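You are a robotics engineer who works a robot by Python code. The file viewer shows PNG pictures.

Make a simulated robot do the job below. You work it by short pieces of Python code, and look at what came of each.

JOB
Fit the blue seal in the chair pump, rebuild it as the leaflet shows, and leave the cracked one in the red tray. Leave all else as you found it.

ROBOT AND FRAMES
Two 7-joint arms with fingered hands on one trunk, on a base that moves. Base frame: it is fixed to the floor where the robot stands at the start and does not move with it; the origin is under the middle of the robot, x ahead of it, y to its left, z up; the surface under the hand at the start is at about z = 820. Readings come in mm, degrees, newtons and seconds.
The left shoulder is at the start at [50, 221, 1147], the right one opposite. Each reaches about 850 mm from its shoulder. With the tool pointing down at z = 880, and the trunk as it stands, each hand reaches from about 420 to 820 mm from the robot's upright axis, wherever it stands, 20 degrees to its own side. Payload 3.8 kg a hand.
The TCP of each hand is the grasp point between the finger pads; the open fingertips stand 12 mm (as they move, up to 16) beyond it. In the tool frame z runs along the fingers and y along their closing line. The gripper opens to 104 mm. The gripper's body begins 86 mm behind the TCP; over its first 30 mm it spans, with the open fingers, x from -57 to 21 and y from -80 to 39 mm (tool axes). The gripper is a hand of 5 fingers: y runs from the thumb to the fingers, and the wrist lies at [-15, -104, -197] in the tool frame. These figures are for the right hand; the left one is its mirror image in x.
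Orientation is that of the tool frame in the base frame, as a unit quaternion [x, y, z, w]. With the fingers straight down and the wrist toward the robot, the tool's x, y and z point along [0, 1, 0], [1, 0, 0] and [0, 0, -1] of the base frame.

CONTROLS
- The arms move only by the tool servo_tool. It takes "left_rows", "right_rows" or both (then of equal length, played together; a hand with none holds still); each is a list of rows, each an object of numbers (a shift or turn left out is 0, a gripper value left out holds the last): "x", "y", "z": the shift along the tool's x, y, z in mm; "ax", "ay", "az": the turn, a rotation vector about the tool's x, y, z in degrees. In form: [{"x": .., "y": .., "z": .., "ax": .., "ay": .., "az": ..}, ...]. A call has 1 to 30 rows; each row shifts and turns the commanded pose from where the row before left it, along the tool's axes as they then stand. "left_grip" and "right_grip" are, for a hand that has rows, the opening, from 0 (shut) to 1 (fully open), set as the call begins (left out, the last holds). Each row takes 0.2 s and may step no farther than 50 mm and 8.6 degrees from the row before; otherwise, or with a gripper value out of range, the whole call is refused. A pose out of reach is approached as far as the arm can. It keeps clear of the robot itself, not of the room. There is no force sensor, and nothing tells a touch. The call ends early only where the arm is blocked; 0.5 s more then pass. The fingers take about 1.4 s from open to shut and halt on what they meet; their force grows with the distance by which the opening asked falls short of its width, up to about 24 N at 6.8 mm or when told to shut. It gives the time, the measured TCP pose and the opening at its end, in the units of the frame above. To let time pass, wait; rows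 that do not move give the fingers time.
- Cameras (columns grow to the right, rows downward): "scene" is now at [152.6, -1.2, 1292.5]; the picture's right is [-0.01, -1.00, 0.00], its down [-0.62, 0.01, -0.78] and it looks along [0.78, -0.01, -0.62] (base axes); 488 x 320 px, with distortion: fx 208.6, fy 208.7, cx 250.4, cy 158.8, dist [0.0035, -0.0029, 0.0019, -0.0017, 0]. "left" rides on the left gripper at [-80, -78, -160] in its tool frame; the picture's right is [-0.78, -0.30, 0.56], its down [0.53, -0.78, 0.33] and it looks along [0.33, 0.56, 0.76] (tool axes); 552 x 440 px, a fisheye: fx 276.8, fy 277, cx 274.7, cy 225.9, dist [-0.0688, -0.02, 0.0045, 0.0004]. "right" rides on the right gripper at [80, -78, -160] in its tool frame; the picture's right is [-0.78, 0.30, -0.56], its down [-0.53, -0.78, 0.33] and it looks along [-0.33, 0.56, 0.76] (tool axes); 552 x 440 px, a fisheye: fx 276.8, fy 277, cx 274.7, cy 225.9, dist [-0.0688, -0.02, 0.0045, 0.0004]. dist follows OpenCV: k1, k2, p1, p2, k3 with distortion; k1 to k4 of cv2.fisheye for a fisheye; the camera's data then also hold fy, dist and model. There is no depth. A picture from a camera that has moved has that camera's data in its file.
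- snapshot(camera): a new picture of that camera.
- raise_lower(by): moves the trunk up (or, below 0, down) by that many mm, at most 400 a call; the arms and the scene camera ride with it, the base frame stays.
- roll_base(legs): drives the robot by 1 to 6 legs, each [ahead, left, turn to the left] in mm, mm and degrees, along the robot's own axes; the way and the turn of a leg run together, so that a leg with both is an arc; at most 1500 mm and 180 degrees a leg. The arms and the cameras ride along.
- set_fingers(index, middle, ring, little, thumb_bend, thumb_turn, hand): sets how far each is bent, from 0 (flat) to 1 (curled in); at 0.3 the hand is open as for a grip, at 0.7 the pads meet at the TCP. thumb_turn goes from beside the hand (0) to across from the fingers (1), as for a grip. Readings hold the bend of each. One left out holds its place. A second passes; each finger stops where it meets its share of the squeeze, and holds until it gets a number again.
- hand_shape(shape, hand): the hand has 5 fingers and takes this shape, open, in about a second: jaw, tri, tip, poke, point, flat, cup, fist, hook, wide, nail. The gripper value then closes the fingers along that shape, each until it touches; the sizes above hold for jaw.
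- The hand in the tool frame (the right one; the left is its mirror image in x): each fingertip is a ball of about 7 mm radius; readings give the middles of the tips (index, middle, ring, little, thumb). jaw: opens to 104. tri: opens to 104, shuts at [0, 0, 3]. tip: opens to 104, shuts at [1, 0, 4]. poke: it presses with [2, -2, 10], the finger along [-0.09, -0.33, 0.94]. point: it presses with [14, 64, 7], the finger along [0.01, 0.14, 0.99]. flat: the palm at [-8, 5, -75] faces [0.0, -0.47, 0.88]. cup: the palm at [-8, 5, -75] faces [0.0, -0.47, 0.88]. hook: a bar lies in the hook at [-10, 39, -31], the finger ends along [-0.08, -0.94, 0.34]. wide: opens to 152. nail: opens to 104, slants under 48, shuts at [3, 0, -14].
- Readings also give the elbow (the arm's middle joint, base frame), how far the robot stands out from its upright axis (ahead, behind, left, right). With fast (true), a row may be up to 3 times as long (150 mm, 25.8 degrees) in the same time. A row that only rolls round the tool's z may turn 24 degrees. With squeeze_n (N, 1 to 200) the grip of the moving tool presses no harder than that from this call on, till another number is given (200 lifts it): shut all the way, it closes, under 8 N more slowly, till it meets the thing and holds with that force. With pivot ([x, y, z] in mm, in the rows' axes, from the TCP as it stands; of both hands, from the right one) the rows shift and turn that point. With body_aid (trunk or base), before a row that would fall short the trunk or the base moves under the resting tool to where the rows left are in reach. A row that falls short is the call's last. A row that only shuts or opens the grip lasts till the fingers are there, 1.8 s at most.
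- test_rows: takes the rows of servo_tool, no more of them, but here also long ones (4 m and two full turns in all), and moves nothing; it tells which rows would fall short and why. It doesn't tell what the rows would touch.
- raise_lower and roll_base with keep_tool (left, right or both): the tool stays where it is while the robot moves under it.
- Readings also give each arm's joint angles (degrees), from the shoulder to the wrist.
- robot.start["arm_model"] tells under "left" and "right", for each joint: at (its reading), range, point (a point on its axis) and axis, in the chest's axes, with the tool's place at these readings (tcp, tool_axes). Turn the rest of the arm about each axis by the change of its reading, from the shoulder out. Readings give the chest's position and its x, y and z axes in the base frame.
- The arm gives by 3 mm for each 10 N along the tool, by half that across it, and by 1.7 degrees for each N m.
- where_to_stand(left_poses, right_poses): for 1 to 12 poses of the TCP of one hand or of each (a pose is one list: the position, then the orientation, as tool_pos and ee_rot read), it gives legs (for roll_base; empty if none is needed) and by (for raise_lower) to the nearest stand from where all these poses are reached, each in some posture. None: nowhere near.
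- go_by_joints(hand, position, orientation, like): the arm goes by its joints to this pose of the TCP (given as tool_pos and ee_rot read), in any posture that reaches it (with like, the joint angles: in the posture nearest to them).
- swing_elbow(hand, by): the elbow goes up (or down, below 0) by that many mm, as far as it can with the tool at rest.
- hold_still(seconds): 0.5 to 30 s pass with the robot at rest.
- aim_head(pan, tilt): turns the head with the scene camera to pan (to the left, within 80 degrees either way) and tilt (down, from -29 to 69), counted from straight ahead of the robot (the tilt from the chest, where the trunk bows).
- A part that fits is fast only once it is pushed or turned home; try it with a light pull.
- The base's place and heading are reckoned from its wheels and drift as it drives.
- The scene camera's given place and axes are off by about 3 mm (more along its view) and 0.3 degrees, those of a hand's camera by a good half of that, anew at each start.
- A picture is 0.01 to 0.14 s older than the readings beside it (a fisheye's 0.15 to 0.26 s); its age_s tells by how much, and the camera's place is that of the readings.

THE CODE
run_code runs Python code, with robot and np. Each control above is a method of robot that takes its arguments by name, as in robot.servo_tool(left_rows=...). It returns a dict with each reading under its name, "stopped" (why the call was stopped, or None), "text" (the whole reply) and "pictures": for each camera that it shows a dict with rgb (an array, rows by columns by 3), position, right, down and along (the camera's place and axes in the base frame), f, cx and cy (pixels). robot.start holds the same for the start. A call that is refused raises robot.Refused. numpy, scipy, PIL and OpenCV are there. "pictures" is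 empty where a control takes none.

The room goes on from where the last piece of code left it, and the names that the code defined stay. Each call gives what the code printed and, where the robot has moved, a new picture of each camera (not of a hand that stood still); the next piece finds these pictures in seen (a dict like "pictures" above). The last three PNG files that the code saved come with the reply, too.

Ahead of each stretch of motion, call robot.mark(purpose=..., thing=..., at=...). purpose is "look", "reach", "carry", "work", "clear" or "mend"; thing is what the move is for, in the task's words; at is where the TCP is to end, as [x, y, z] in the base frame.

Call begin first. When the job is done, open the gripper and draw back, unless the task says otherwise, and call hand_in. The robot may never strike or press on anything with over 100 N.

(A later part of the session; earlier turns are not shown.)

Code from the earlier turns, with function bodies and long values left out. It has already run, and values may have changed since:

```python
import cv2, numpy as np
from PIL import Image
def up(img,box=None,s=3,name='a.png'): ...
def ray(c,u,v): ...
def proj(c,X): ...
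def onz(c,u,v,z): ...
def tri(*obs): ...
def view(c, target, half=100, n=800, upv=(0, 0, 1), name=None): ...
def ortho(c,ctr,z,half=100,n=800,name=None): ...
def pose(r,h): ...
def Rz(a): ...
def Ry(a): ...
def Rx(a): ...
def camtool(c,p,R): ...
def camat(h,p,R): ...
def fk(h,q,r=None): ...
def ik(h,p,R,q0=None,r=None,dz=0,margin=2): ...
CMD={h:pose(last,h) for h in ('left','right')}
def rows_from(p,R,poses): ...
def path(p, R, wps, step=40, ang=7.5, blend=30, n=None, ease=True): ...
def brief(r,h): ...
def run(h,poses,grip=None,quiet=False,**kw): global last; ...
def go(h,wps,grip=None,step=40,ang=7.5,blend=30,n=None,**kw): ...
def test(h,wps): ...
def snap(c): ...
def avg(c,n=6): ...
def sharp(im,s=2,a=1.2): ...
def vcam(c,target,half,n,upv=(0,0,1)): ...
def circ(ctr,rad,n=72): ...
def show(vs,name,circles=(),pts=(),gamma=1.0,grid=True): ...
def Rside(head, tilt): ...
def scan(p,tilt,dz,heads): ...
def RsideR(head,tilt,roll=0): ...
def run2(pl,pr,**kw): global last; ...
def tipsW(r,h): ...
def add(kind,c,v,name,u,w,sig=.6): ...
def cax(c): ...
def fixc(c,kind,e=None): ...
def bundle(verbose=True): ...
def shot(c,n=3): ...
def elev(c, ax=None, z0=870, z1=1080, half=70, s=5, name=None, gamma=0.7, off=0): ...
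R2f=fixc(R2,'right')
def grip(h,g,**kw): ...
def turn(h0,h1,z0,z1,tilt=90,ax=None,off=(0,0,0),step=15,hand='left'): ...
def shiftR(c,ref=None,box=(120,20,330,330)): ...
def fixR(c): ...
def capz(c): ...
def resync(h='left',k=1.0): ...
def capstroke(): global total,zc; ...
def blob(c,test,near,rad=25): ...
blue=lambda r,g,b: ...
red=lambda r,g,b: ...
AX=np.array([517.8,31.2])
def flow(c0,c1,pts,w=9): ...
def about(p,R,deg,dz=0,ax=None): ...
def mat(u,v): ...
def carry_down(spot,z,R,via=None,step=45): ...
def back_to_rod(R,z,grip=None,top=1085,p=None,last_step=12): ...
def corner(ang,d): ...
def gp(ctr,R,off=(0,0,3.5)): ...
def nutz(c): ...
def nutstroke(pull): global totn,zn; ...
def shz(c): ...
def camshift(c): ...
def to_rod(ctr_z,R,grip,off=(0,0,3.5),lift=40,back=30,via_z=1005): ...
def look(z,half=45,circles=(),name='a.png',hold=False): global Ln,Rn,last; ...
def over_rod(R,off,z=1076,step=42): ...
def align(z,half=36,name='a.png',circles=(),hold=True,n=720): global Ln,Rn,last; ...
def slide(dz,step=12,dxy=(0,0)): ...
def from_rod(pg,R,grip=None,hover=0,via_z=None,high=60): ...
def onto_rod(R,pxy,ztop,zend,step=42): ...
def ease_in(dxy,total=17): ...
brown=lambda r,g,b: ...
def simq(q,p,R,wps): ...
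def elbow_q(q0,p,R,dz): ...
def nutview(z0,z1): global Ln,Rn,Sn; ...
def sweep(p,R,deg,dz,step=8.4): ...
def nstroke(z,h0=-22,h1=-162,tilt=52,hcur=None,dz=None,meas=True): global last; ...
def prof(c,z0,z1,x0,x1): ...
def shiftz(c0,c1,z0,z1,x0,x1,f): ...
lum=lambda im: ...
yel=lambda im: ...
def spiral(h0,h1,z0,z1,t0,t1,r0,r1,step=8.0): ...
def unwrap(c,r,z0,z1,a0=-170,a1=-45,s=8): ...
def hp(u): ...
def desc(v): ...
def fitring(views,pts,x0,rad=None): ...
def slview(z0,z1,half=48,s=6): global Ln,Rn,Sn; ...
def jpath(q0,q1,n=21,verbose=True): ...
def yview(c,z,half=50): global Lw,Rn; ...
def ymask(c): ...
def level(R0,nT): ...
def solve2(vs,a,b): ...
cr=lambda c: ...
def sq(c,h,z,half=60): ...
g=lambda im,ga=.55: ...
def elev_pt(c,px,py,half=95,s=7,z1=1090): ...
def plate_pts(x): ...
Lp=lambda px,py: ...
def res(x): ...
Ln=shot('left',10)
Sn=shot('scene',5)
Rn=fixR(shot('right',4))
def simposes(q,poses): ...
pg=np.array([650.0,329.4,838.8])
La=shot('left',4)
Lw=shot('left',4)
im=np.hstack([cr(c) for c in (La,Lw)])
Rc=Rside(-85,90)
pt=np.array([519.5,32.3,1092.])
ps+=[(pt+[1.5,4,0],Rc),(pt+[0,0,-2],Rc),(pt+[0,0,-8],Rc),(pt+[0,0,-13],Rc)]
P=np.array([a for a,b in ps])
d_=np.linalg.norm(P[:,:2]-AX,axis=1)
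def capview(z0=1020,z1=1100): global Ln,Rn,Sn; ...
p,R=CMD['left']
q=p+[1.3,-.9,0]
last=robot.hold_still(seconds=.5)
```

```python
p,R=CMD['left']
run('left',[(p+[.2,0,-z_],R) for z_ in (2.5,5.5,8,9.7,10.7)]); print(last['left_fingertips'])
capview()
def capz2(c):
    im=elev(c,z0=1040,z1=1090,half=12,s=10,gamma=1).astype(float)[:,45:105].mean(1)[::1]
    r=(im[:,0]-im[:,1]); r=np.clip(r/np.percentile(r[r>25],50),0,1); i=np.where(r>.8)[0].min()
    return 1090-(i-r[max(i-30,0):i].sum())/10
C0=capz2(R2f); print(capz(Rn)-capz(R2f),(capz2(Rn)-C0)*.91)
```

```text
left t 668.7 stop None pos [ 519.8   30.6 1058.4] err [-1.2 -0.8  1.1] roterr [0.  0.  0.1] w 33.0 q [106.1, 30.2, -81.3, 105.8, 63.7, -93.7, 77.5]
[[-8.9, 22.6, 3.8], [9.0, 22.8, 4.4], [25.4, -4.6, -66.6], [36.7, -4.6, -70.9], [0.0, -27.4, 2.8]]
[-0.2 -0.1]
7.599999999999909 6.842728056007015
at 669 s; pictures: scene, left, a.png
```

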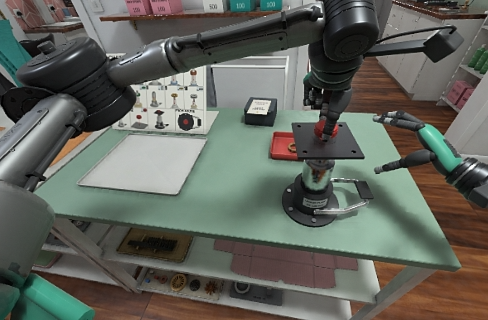

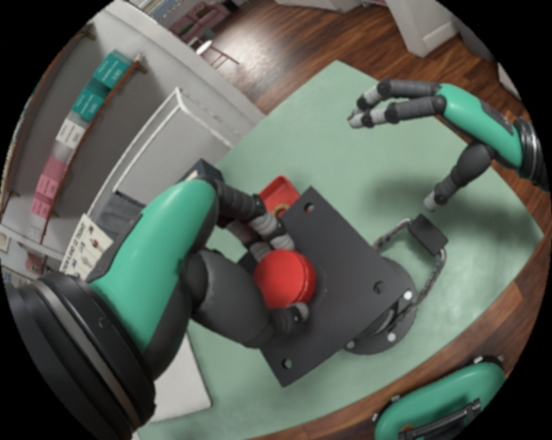

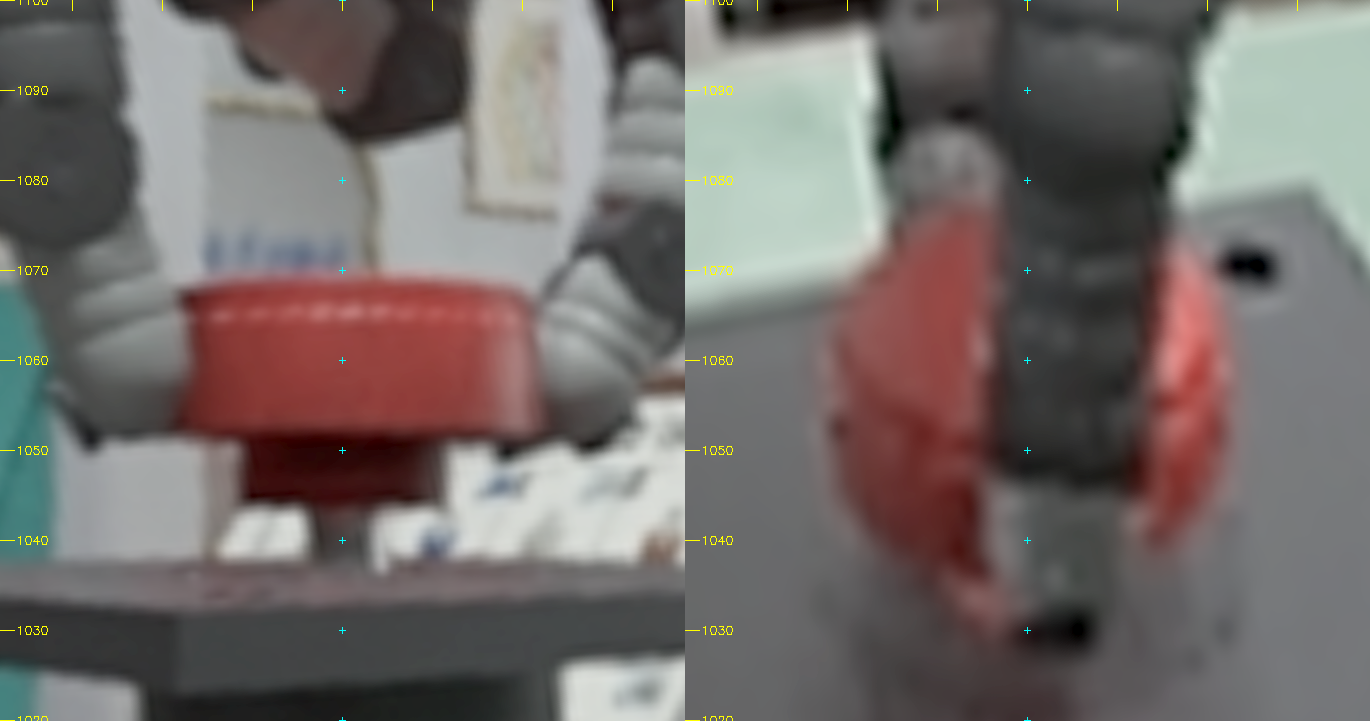

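```python
p,R=CMD['left']; p1=p+[0,0,-1.6]
ps=[(p1,R)]+sweep(p1,R,-125,-.8,step=12)
n=len(ps); ps=[(a+np.r_[(AX-a[:2])*.35*i/(n-1),0],b) for i,(a,b) in enumerate(ps)]
robot.mark(purpose="work",thing="red cap",at=[float(v) for v in ps[-1][0]])
# the turn is a pure roll round the tool's z, with shifts of under 1 mm a row
run('left',ps); print(last['left_fingertips'],last['left_elbow'])
capview(); print((capz2(Rn)-C0)*.91)
```

```text
left t 671.7 stop None pos [ 515.9   30.4 1056.9] err [-0.8  1.   2. ] roterr [-0.1 -0.1 -0. ] w 33.1 q [95.1, 21.2, -66.1, 66.4, 114.4, -98.4, -68.3]
[[-8.9, 20.7, 3.8], [9.8, 22.1, 4.4], [25.4, -4.6, -66.6], [36.7, -4.6, -70.9], [0.0, -27.4, 2.8]] [332.1, 303.1, 1146.8]
[0.5 0.4]
-10.775451144514092
at 672 s; pictures: scene, left, a.png
```

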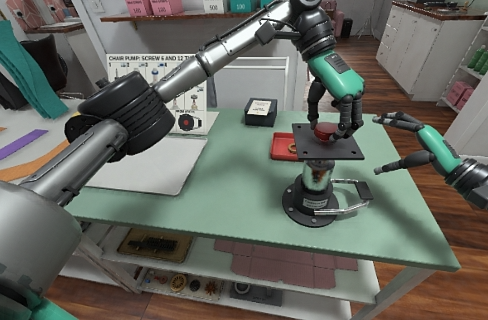

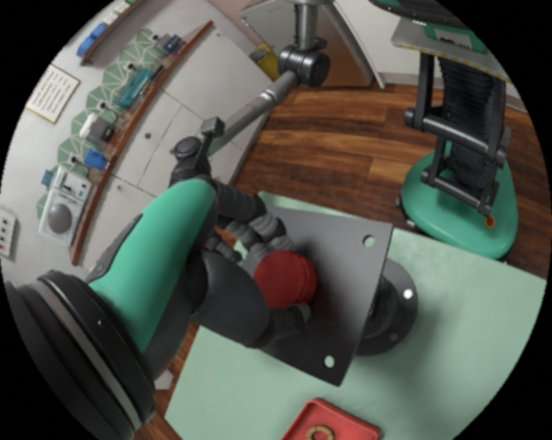

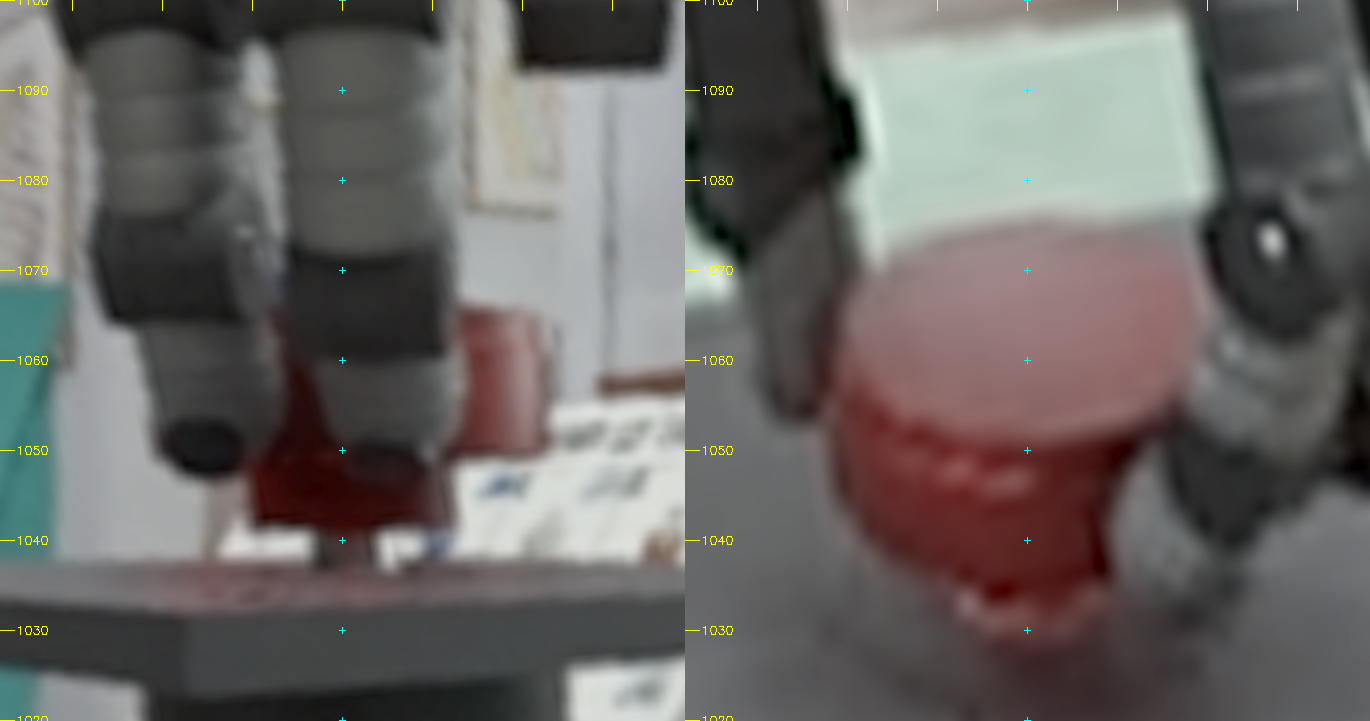

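```python
def cstroke(z,h0=-85,h1=-212,sq=200):
    global last
    p,R=CMD['left']; y=R.apply([0,1.,0]); hc=(np.degrees(np.arctan2(y[1],y[0]))-90)%360-360
    run('left',[CMD['left']],grip=.54,quiet=True)
    run('left',turn(hc,h0,p[2],z,step=21),quiet=True)
    c=fixR(shot('right',5)); h=(capz2(c)-C0)*.91
    run('left',[CMD['left']],grip=0,squeeze_n=sq,quiet=True)
    t0=last['left_fingertips']; print(' cap before stroke',round(h,2),camshift(c),t0[0],t0[1],t0[4],last['left_joint angles'])
    if h1 is None: return h
    run('left',turn(h0,h1,z,z-abs(h1-h0)/180,step=14)); t=last['left_fingertips']; print(' ',t[0],t[1],t[4]); return h
robot.mark(purpose="work",thing="red cap",at=[517.8,31.2,1056.5])
zc=1058.0
for i in range(2):
    cstroke(zc); zc-=.7
    if last['stopped']: break
capview()
```

```text
Traceback (most recent call last):
  File "code191", line 14, in <module>
    cstroke(zc); zc-=.7
    ~~~~~~~^^^^
  File "code191", line 5, in cstroke
    run('left',turn(hc,h0,p[2],z,step=21),quiet=True)
    ~~~^^^^^^^^^^^^^^^^^^^^^^^^^^^^^^^^^^^^^^^^^^^^^^
  File "code6", line 52, in run
    last=robot.servo_tool(**a,**kw); CMD[h]=part[-1]
Refused: row 1 steps farther than a row can; nothing moved
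at 673 s; pictures: scene, left
```

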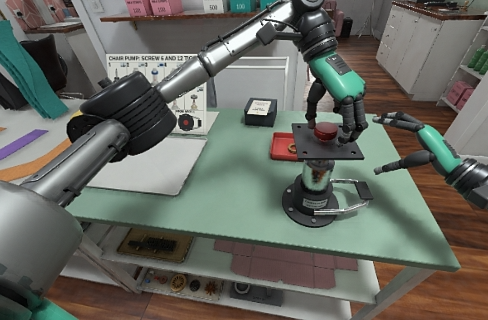

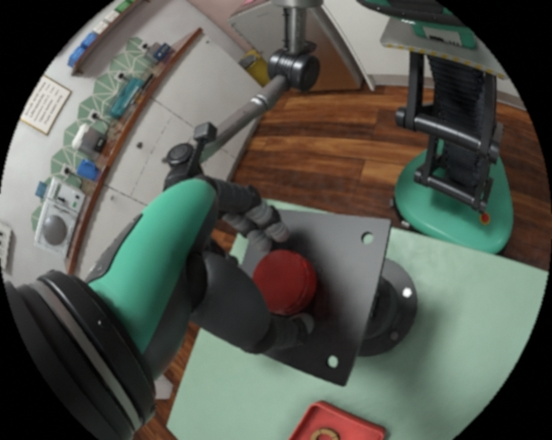

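```python
def cstroke(z,h0=-85,h1=-212,sq=200,opened=False):
    global last
    p,R=CMD['left']; y=R.apply([0,1.,0]); hc=(np.degrees(np.arctan2(y[1],y[0]))-90)%360-360
    if not opened: run('left',[CMD['left']],grip=.54,quiet=True)
    ps=turn(hc,h0,p[2],z,step=21)
    if np.linalg.norm(p[:2]-AX)>.3: ps=[(np.r_[AX,p[2]],Rside(hc+5,90))]+turn(hc+5,h0,p[2],z,step=21)
    run('left',ps,quiet=True)
    c=fixR(shot('right',5)); h=(capz2(c)-C0)*.91
    run('left',[CMD['left']],grip=0,squeeze_n=sq,quiet=True)
    t0=last['left_fingertips']; print(' cap before stroke',round(h,2),camshift(c),t0[0],t0[1],t0[4],last['left_joint angles'])
    if h1 is None: return h
    run('left',turn(h0,h1,z,z-abs(h1-h0)/180,step=14)); t=last['left_fingertips']; print(' ',t[0],t[1],t[4]); return h
zc=1058.0
for i in range(2):
    cstroke(zc,opened=(i==0)); zc-=.7
    if last['stopped']: break
capview()
```

```text
cap before stroke 4.42 [-0.4 -0.1] [-9.1, 24.9, 4.0] [8.9, 25.6, 3.0] [-0.5, -25.3, 1.6] [108.2, 30.7, -83.3, 106.3, 65.5, -92.4, 78.3]
left t 679.4 stop None pos [ 517.9   31.7 1057.4] err [0.1 0.5 0.1] roterr [-0.5 -0.2  0.1] w 32.4 q [95.4, 20.5, -66.5, 64.7, 114.9, -99.3, -71.0]
  [-9.3, 24.2, 4.7] [9.1, 22.4, 2.6] [-1.0, -25.7, 2.4]
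 cap before stroke 3.89 [-0.2 -0.2] [-9.7, 23.8, 4.0] [8.5, 25.1, 3.9] [0.1, -25.7, 2.8] [109.2, 30.8, -84.6, 106.4, 65.9, -91.3, 78.8]
left t 687.6 stop None pos [ 516.    32.5 1055.4] err [-1.8  1.3 -1.2] roterr [-0.2  0.1 -0.3] w 31.9 q [96.5, 20.8, -68.3, 64.5, 116.5, -99.1, -71.4]
  [-8.9, 21.7, 3.7] [8.8, 23.8, 3.3] [-0.8, -27.0, 2.8]
[0.3 0.3]
at 688 s; pictures: scene, left, a.png
```

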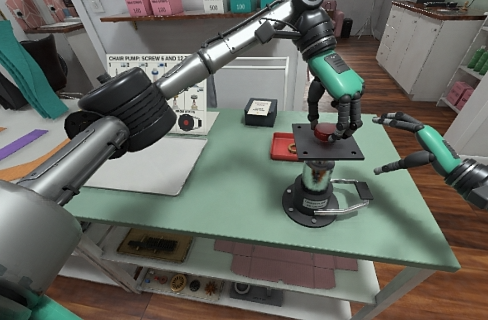

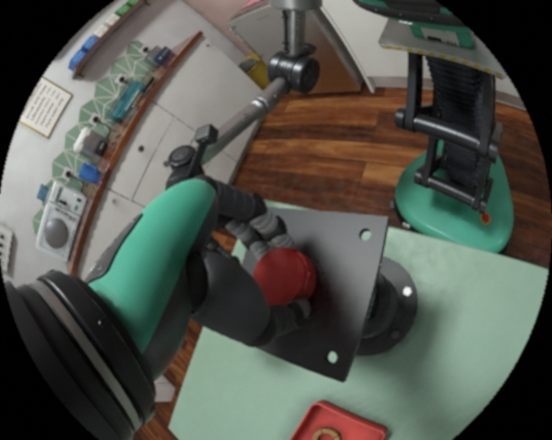

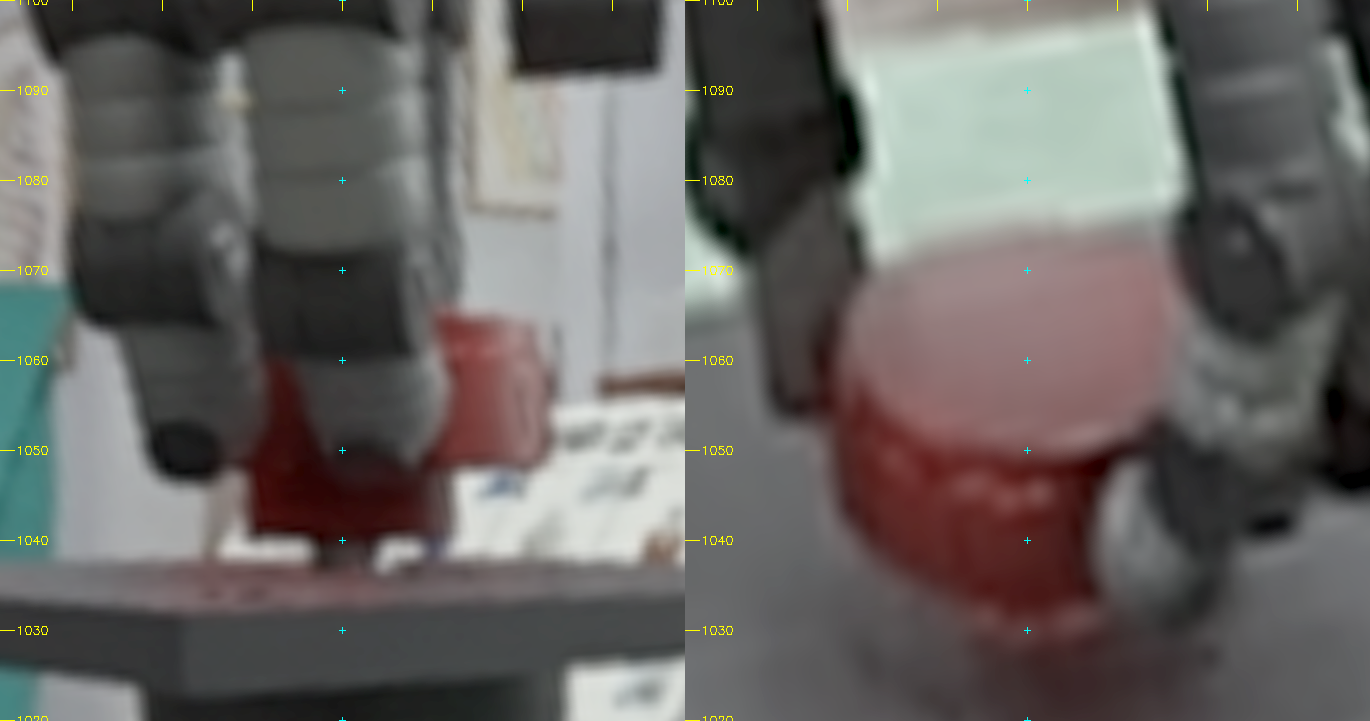

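```python
zc=1057.0
for i in range(4):
    h=cstroke(zc); zc-=.55
    if last['stopped'] or h<1.4: break
capview()
```

```text
cap before stroke 3.42 [ 0.1 -0.1] [-7.3, 24.4, 4.1] [8.8, 25.1, 4.3] [0.2, -26.1, 2.8] [108.9, 31.0, -85.1, 106.6, 65.6, -91.0, 78.7]
left t 695.4 stop None pos [ 518.6   31.8 1057.4] err [0.8 0.6 1.1] roterr [-0.5  0.  -0.4] w 32.4 q [97.6, 21.0, -69.7, 64.4, 117.8, -98.5, -71.8]
  [-8.3, 24.4, 3.8] [10.1, 23.2, 3.6] [-1.5, -26.6, 2.7]
 cap before stroke 3.0 [-0.1 -0.2] [-7.6, 23.7, 2.7] [9.1, 25.5, 4.6] [-0.2, -24.8, 3.5] [110.9, 31.1, -86.7, 106.5, 67.2, -89.8, 79.3]
left t 703.4 stop None pos [ 517.2   32.4 1054.1] err [-0.6  1.2 -1.6] roterr [-0.3 -0.  -0.2] w 32.5 q [97.7, 21.4, -70.8, 64.7, 118.4, -97.8, -71.9]
  [-8.4, 23.1, 4.3] [8.7, 23.8, 4.4] [-0.8, -25.7, 2.8]
 cap before stroke 2.3 [-0.5 -0.1] [-8.9, 25.1, 3.7] [9.3, 24.9, 4.0] [-0.1, -25.3, 3.2] [112.8, 31.1, -88.2, 106.5, 68.5, -88.9, 79.7]
left t 710.9 stop None pos [ 517.7   30.9 1055.4] err [-0.1 -0.3  0.2] roterr [-0.4  0.1 -0.4] w 32.1 q [98.0, 21.3, -71.4, 64.4, 118.9, -97.6, -72.3]
  [-8.9, 23.9, 4.3] [8.6, 23.9, 3.2] [-1.2, -25.6, 3.0]
 cap before stroke 2.02 [-0.2 -0.2] [-9.4, 24.3, 3.5] [7.6, 24.9, 3.9] [-0.5, -25.0, 3.4] [111.8, 31.3, -88.9, 106.9, 67.4, -88.1, 80.2]
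left t 719.1 stop None pos [ 516.5   31.6 1053.3] err [-1.3  0.4 -1.3] roterr [-0.6  0.2 -0.2] w 29.9 q [98.1, 21.6, -71.8, 64.7, 119.3, -97.2, -72.3]
  [-10.4, 22.2, 4.0] [8.9, 24.4, 4.4] [-2.0, -25.8, 3.0]
[0.2 0.4]
at 719 s; pictures: scene, a.png
```

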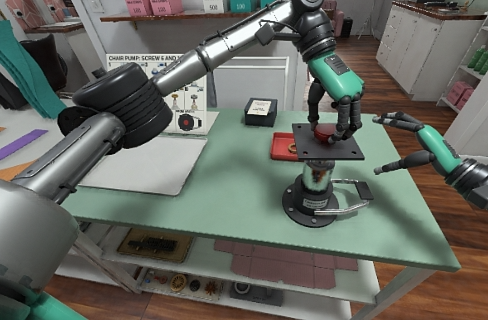

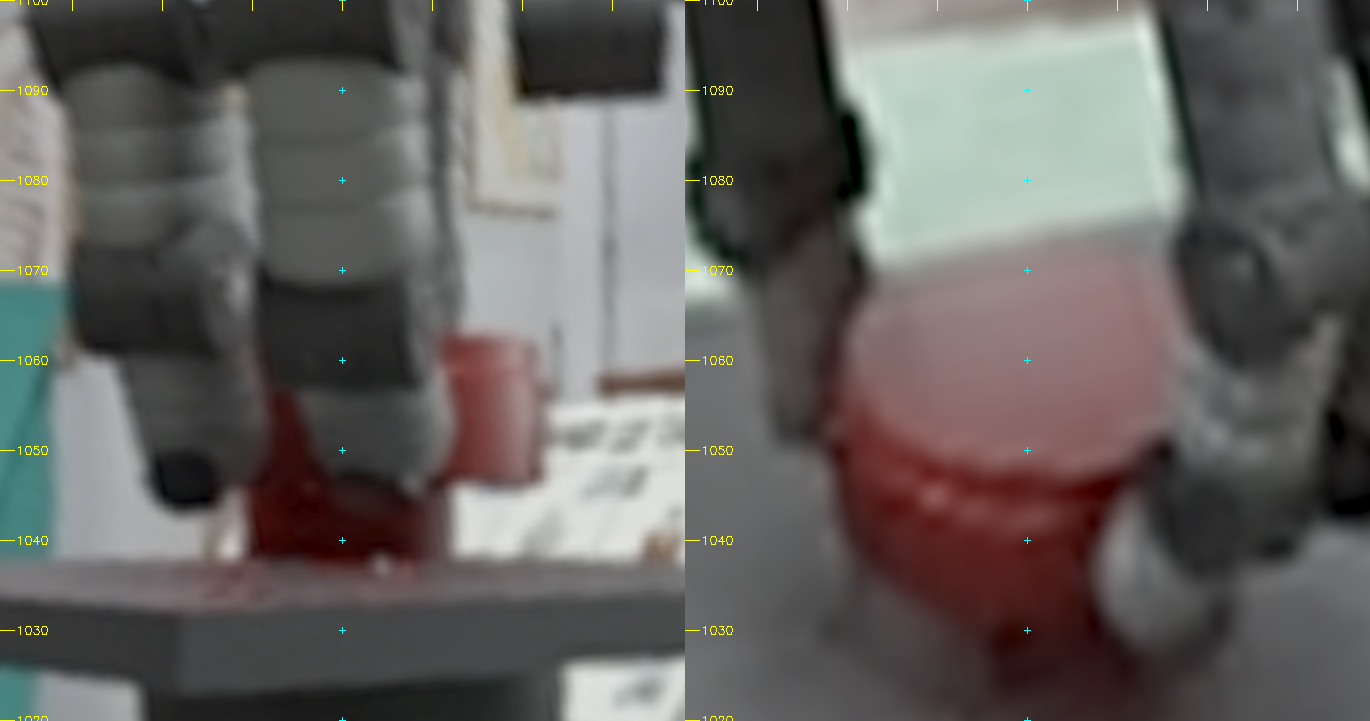

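```python
for i in range(2):
    h=cstroke(zc); zc-=.5
    if last['stopped']: break
h=cstroke(zc,h1=None)
capview(); print(zc)
Image.fromarray(np.vstack([elev(c,z0=1010,z1=1070,half=95,s=7) for c in (R2f,Rn)])).save('b.png')
```

```text
cap before stroke 0.23 [0.1 0.6] [-9.0, 24.5, 4.0] [8.7, 25.3, 4.2] [-0.2, -24.8, 2.5] [114.2, 31.3, -91.3, 106.8, 69.1, -86.6, 80.6]
left t 727.0 stop None pos [ 517.8   29.9 1053. ] err [ 0.  -1.3 -1.1] roterr [-0.4  0.3 -0.2] w 31.0 q [98.2, 21.5, -72.7, 64.4, 119.9, -96.8, -72.6]
  [-9.6, 23.4, 3.7] [8.4, 23.6, 3.7] [-0.3, -27.2, 4.0]
 cap before stroke 0.75 [ 0.2 -0.1] [-8.6, 24.1, 3.8] [7.5, 24.8, 3.9] [-0.5, -24.7, 2.3] [114.6, 31.2, -92.0, 106.8, 69.3, -86.1, 81.1]
left t 735.2 stop None pos [ 517.2   29.3 1051.5] err [-0.6 -1.9 -2.1] roterr [-0.3  0.2  0.9] w 31.9 q [98.7, 21.9, -73.5, 64.8, 120.4, -95.8, -71.8]
  [-8.2, 23.0, 3.9] [10.8, 21.0, 2.9] [-10.5, -24.8, 2.5]
 cap before stroke 0.23 [-0. -0.] [-8.6, 23.9, 4.0] [8.6, 23.8, 4.0] [-0.8, -25.6, 2.1] [116.7, 31.3, -94.2, 107.1, 70.4, -84.6, 81.7]
[-0.2 -0.1]
1053.8000000000002
at 741 s; pictures: scene, left, a.png, b.png
```

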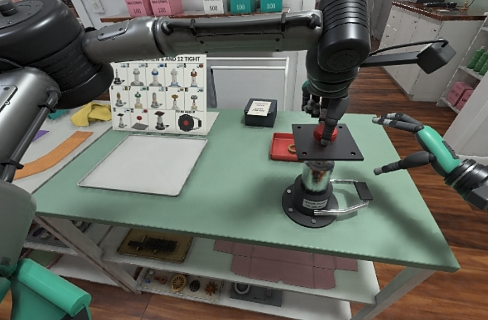

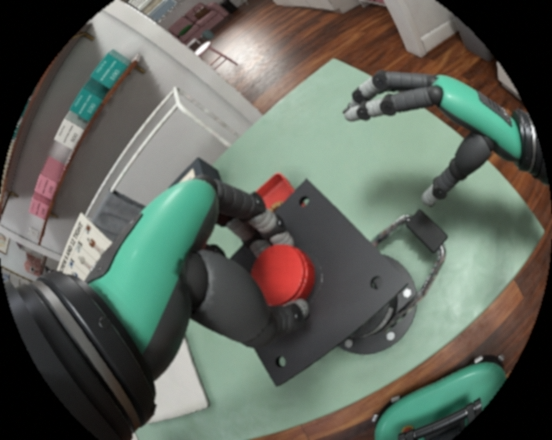

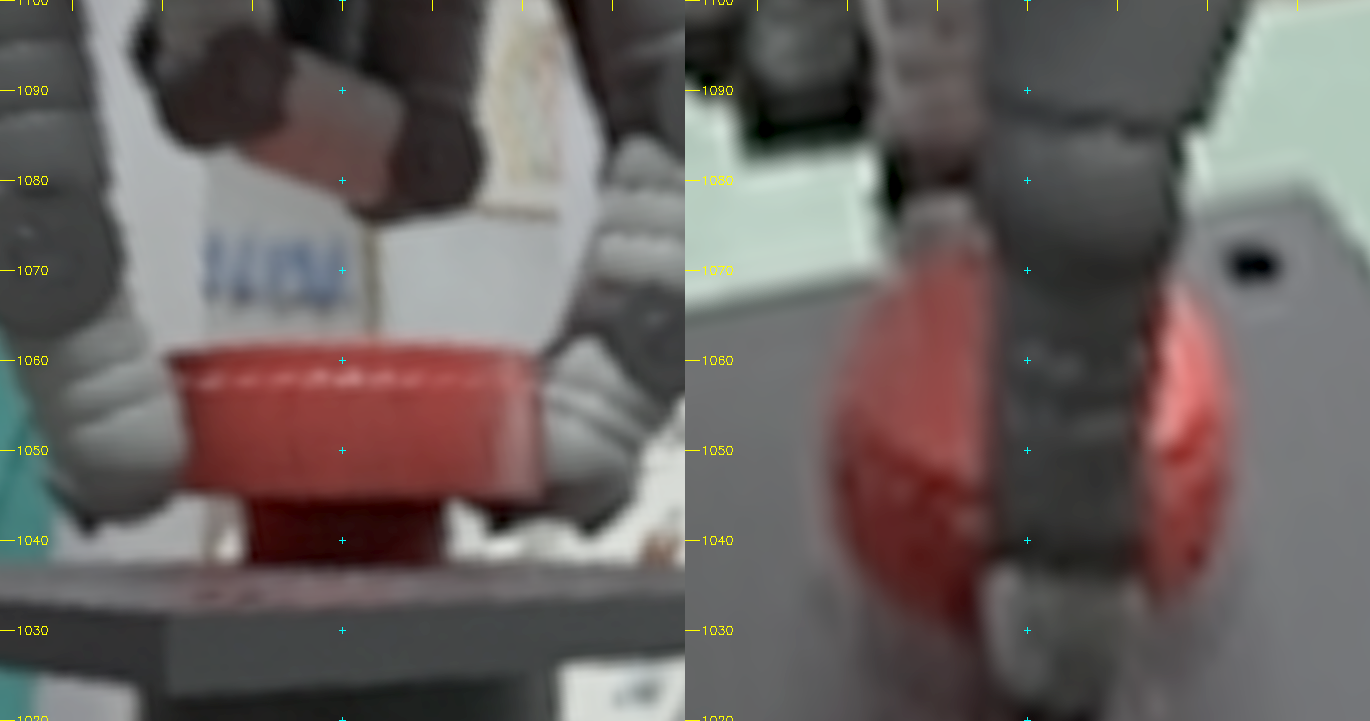

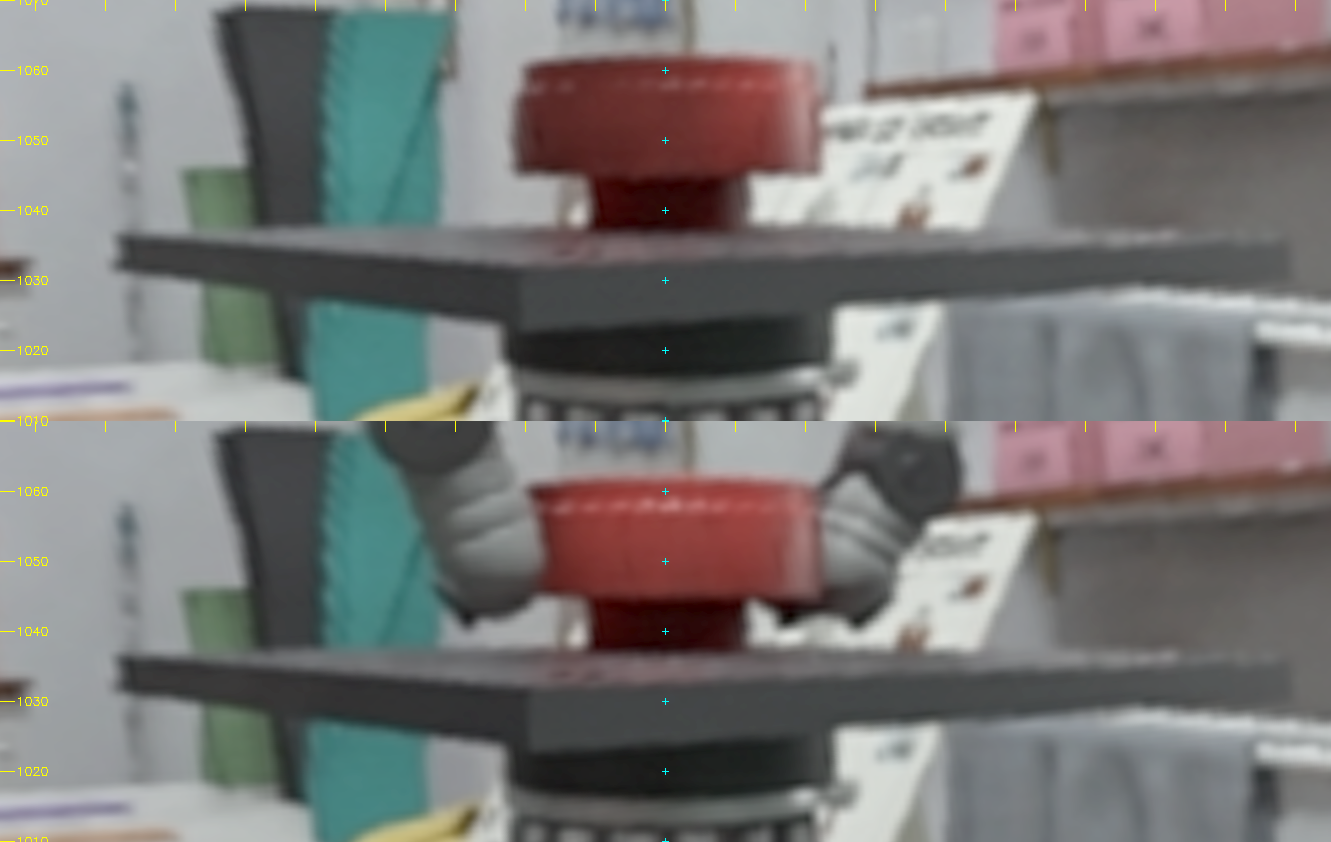

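```python
K0=fixR(shot('right',10)); KL0=shot('left',6)
robot.mark(purpose="work",thing="red cap",at=[517.8,31.2,1053.7])
run('left',turn(-85,-107,zc,zc-.1,step=5)); print(last['left_fingertips'])
K1=fixR(shot('right',10)); print(camshift(K0),camshift(K1),(capz2(K0)-C0)*.91,(capz2(K1)-C0)*.91)
U=[unwrap(c,22,1044,1063,a0=-150,a1=-60,s=10) for c in (K0,K1)]
Image.fromarray(np.hstack([np.vstack([np.clip(u*1.3,0,255) for u in U]),np.vstack([np.dstack([hp(u)]*3) for u in U])]).astype(np.uint8)).resize((1440,760)).save('a.png')
Image.fromarray(np.vstack([elev(c,z0=1010,z1=1070,half=95,s=7) for c in (K0,K1)])).save('b.png')
```

```text
left t 742.5 stop None pos [ 518.5   36.2 1050.8] err [ 0.7  5.  -2.9] roterr [ 0.2 -0.   0.9] w 32.6 q [113.4, 37.9, -91.1, 108.6, 73.3, -73.2, 58.4]
[[-7.2, 25.7, 4.9], [9.9, 20.9, 3.1], [25.0, -5.1, -65.8], [36.9, -4.6, -71.5], [-4.5, -25.2, 3.0]]
[-0.3 -0.1] [-0.1  0.7] 0.3023014081162819 0.7149323253104922
at 743 s; pictures: scene, left, a.png, b.png
```

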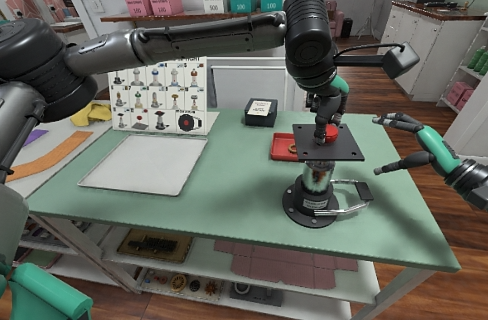

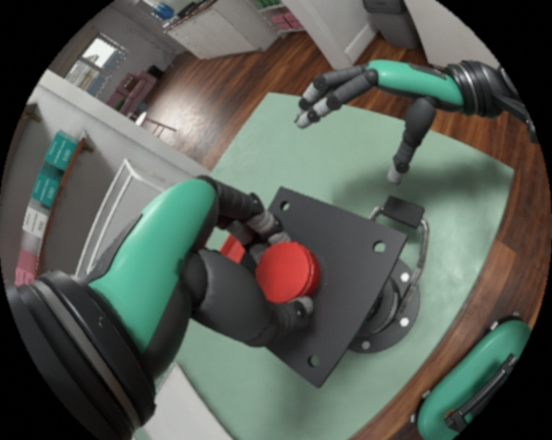

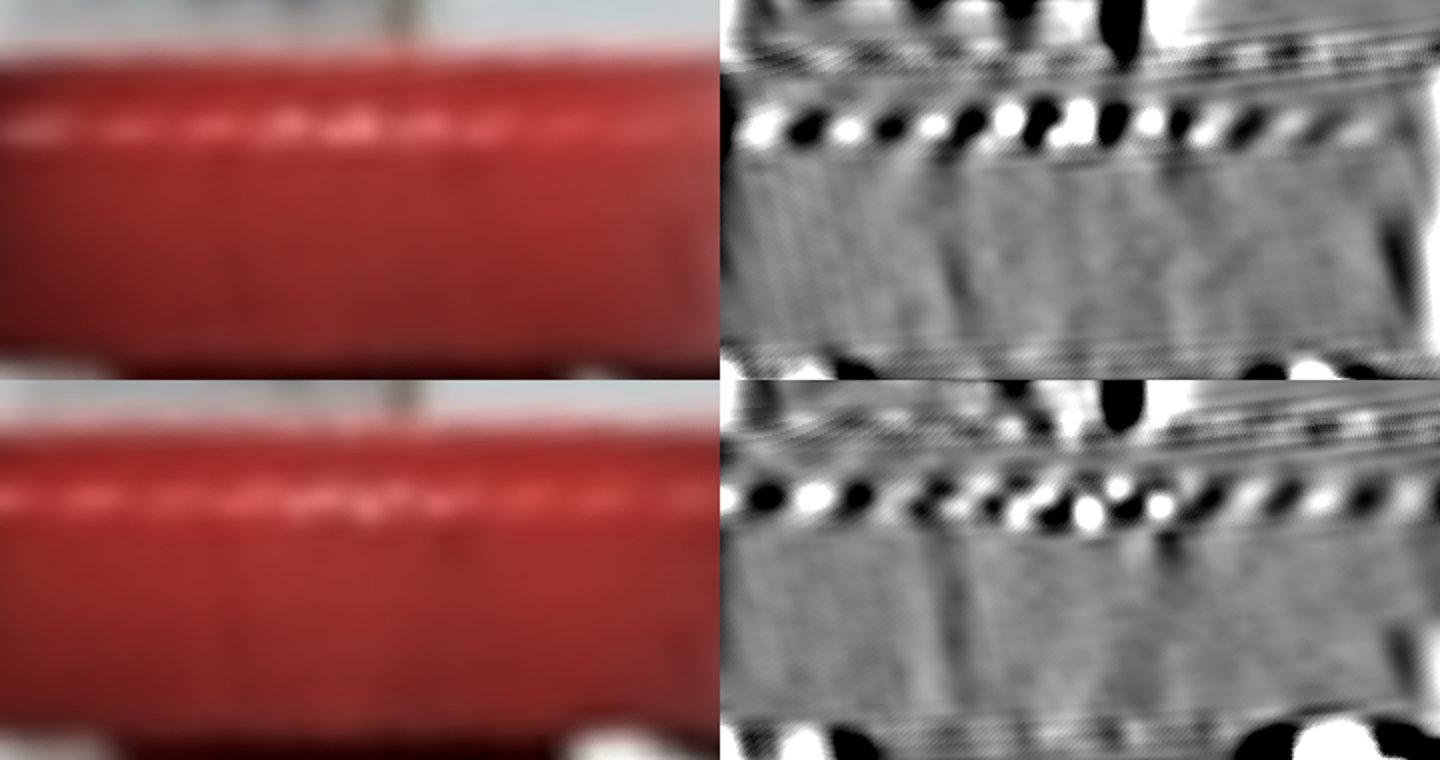

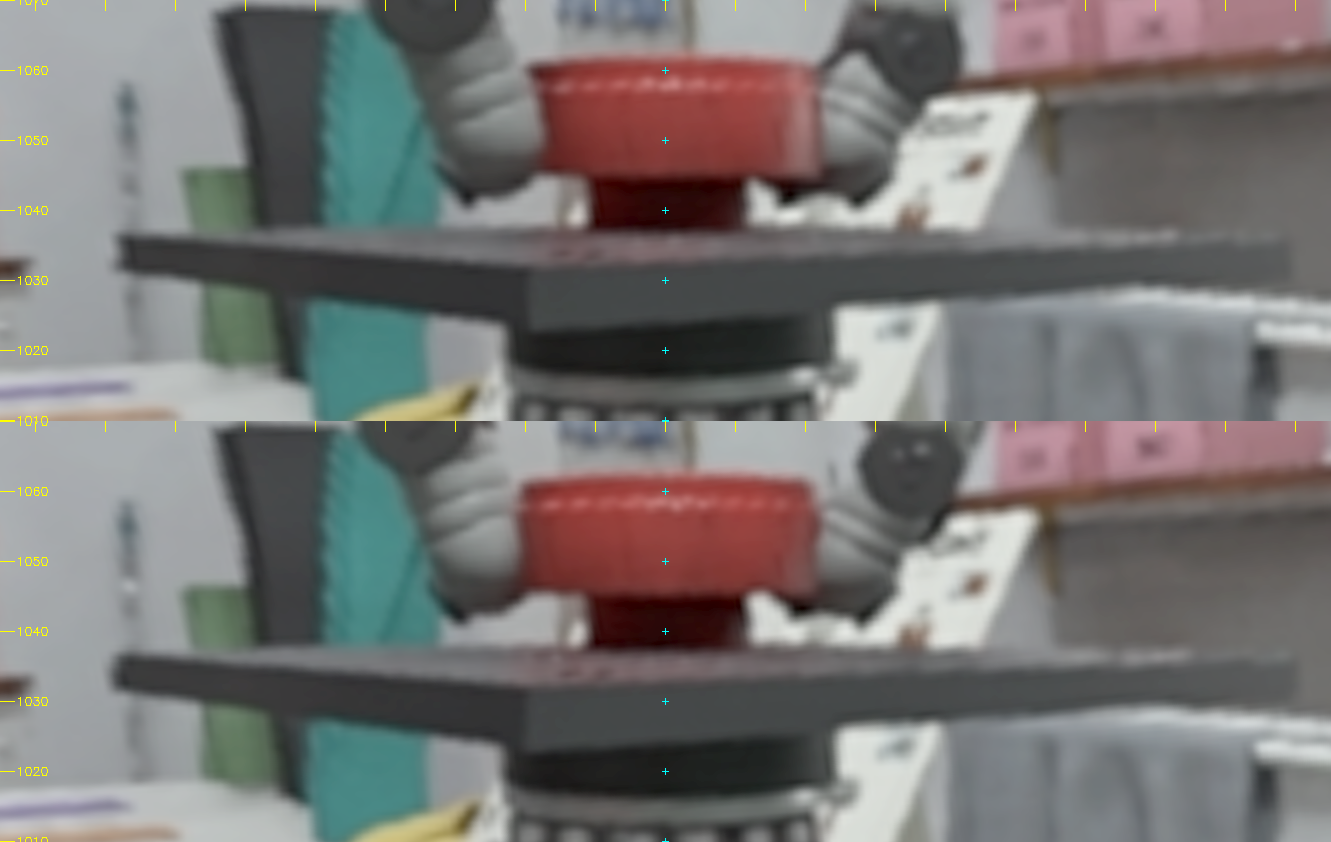

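```python
p,R=CMD['left']; pe=np.array([470,215,1120.])
robot.mark(purpose="clear",thing="red cap",at=[float(v) for v in pe])
run('left',[CMD['left']],grip=.7,quiet=True)
go('left',[(p+[0,0,55],R),(pe,Rside(-95,90))],grip=1,step=36,blend=25)
last=robot.hold_still(seconds=.5)
Rn=fixR(shot('right',10)); print(camshift(Rn),(capz2(Rn)-C0)*.91, shiftz(R2f,Rn,1056,1068,-12,12,yel), shiftz(R2f,Rn,1040,1051,13,19,yel), shiftz(R2f,Rn,1018,1036,-10,10,lum))
Image.fromarray(np.hstack([elev(c,z0=860,z1=1075,half=65,s=5) for c in (R2f,Rn)])).save('a.png')
S0=robot.start['pictures']['scene']['rgb']; Sn=shot('scene',6)
Image.fromarray(cv2.resize(Sn['rgb'],None,fx=3,fy=3,interpolation=cv2.INTER_CUBIC)).save('b.png')
Image.fromarray(cv2.resize(S0,None,fx=3,fy=3,interpolation=cv2.INTER_CUBIC)).save('c.png')
print(tipsW(last,'right').round(), last['right_gripper_width'], last['right_shape'])
```

```text
left t 746.3 stop None pos [ 471.1  213.7 1117.9] err [ 1.1 -1.3 -2.1] roterr [-0.1 -0.2 -0.1] w 97.5 q [119.4, 68.2, -83.9, 121.1, 82.7, -83.3, 48.7]
[0.  0.1] 0.40742691496511496 0.0650685593442749 -0.08834382772413571 -0.05209474734974051
[[ 633.  -71. 1031.]
 [ 645.  -78. 1024.]
 [ 656.  -91. 1019.]
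 [ 660. -115. 1021.]
 [ 564. -100.  941.]] 103.6 jaw
at 752 s; pictures: scene, left, a.png, b.png, c.png
```

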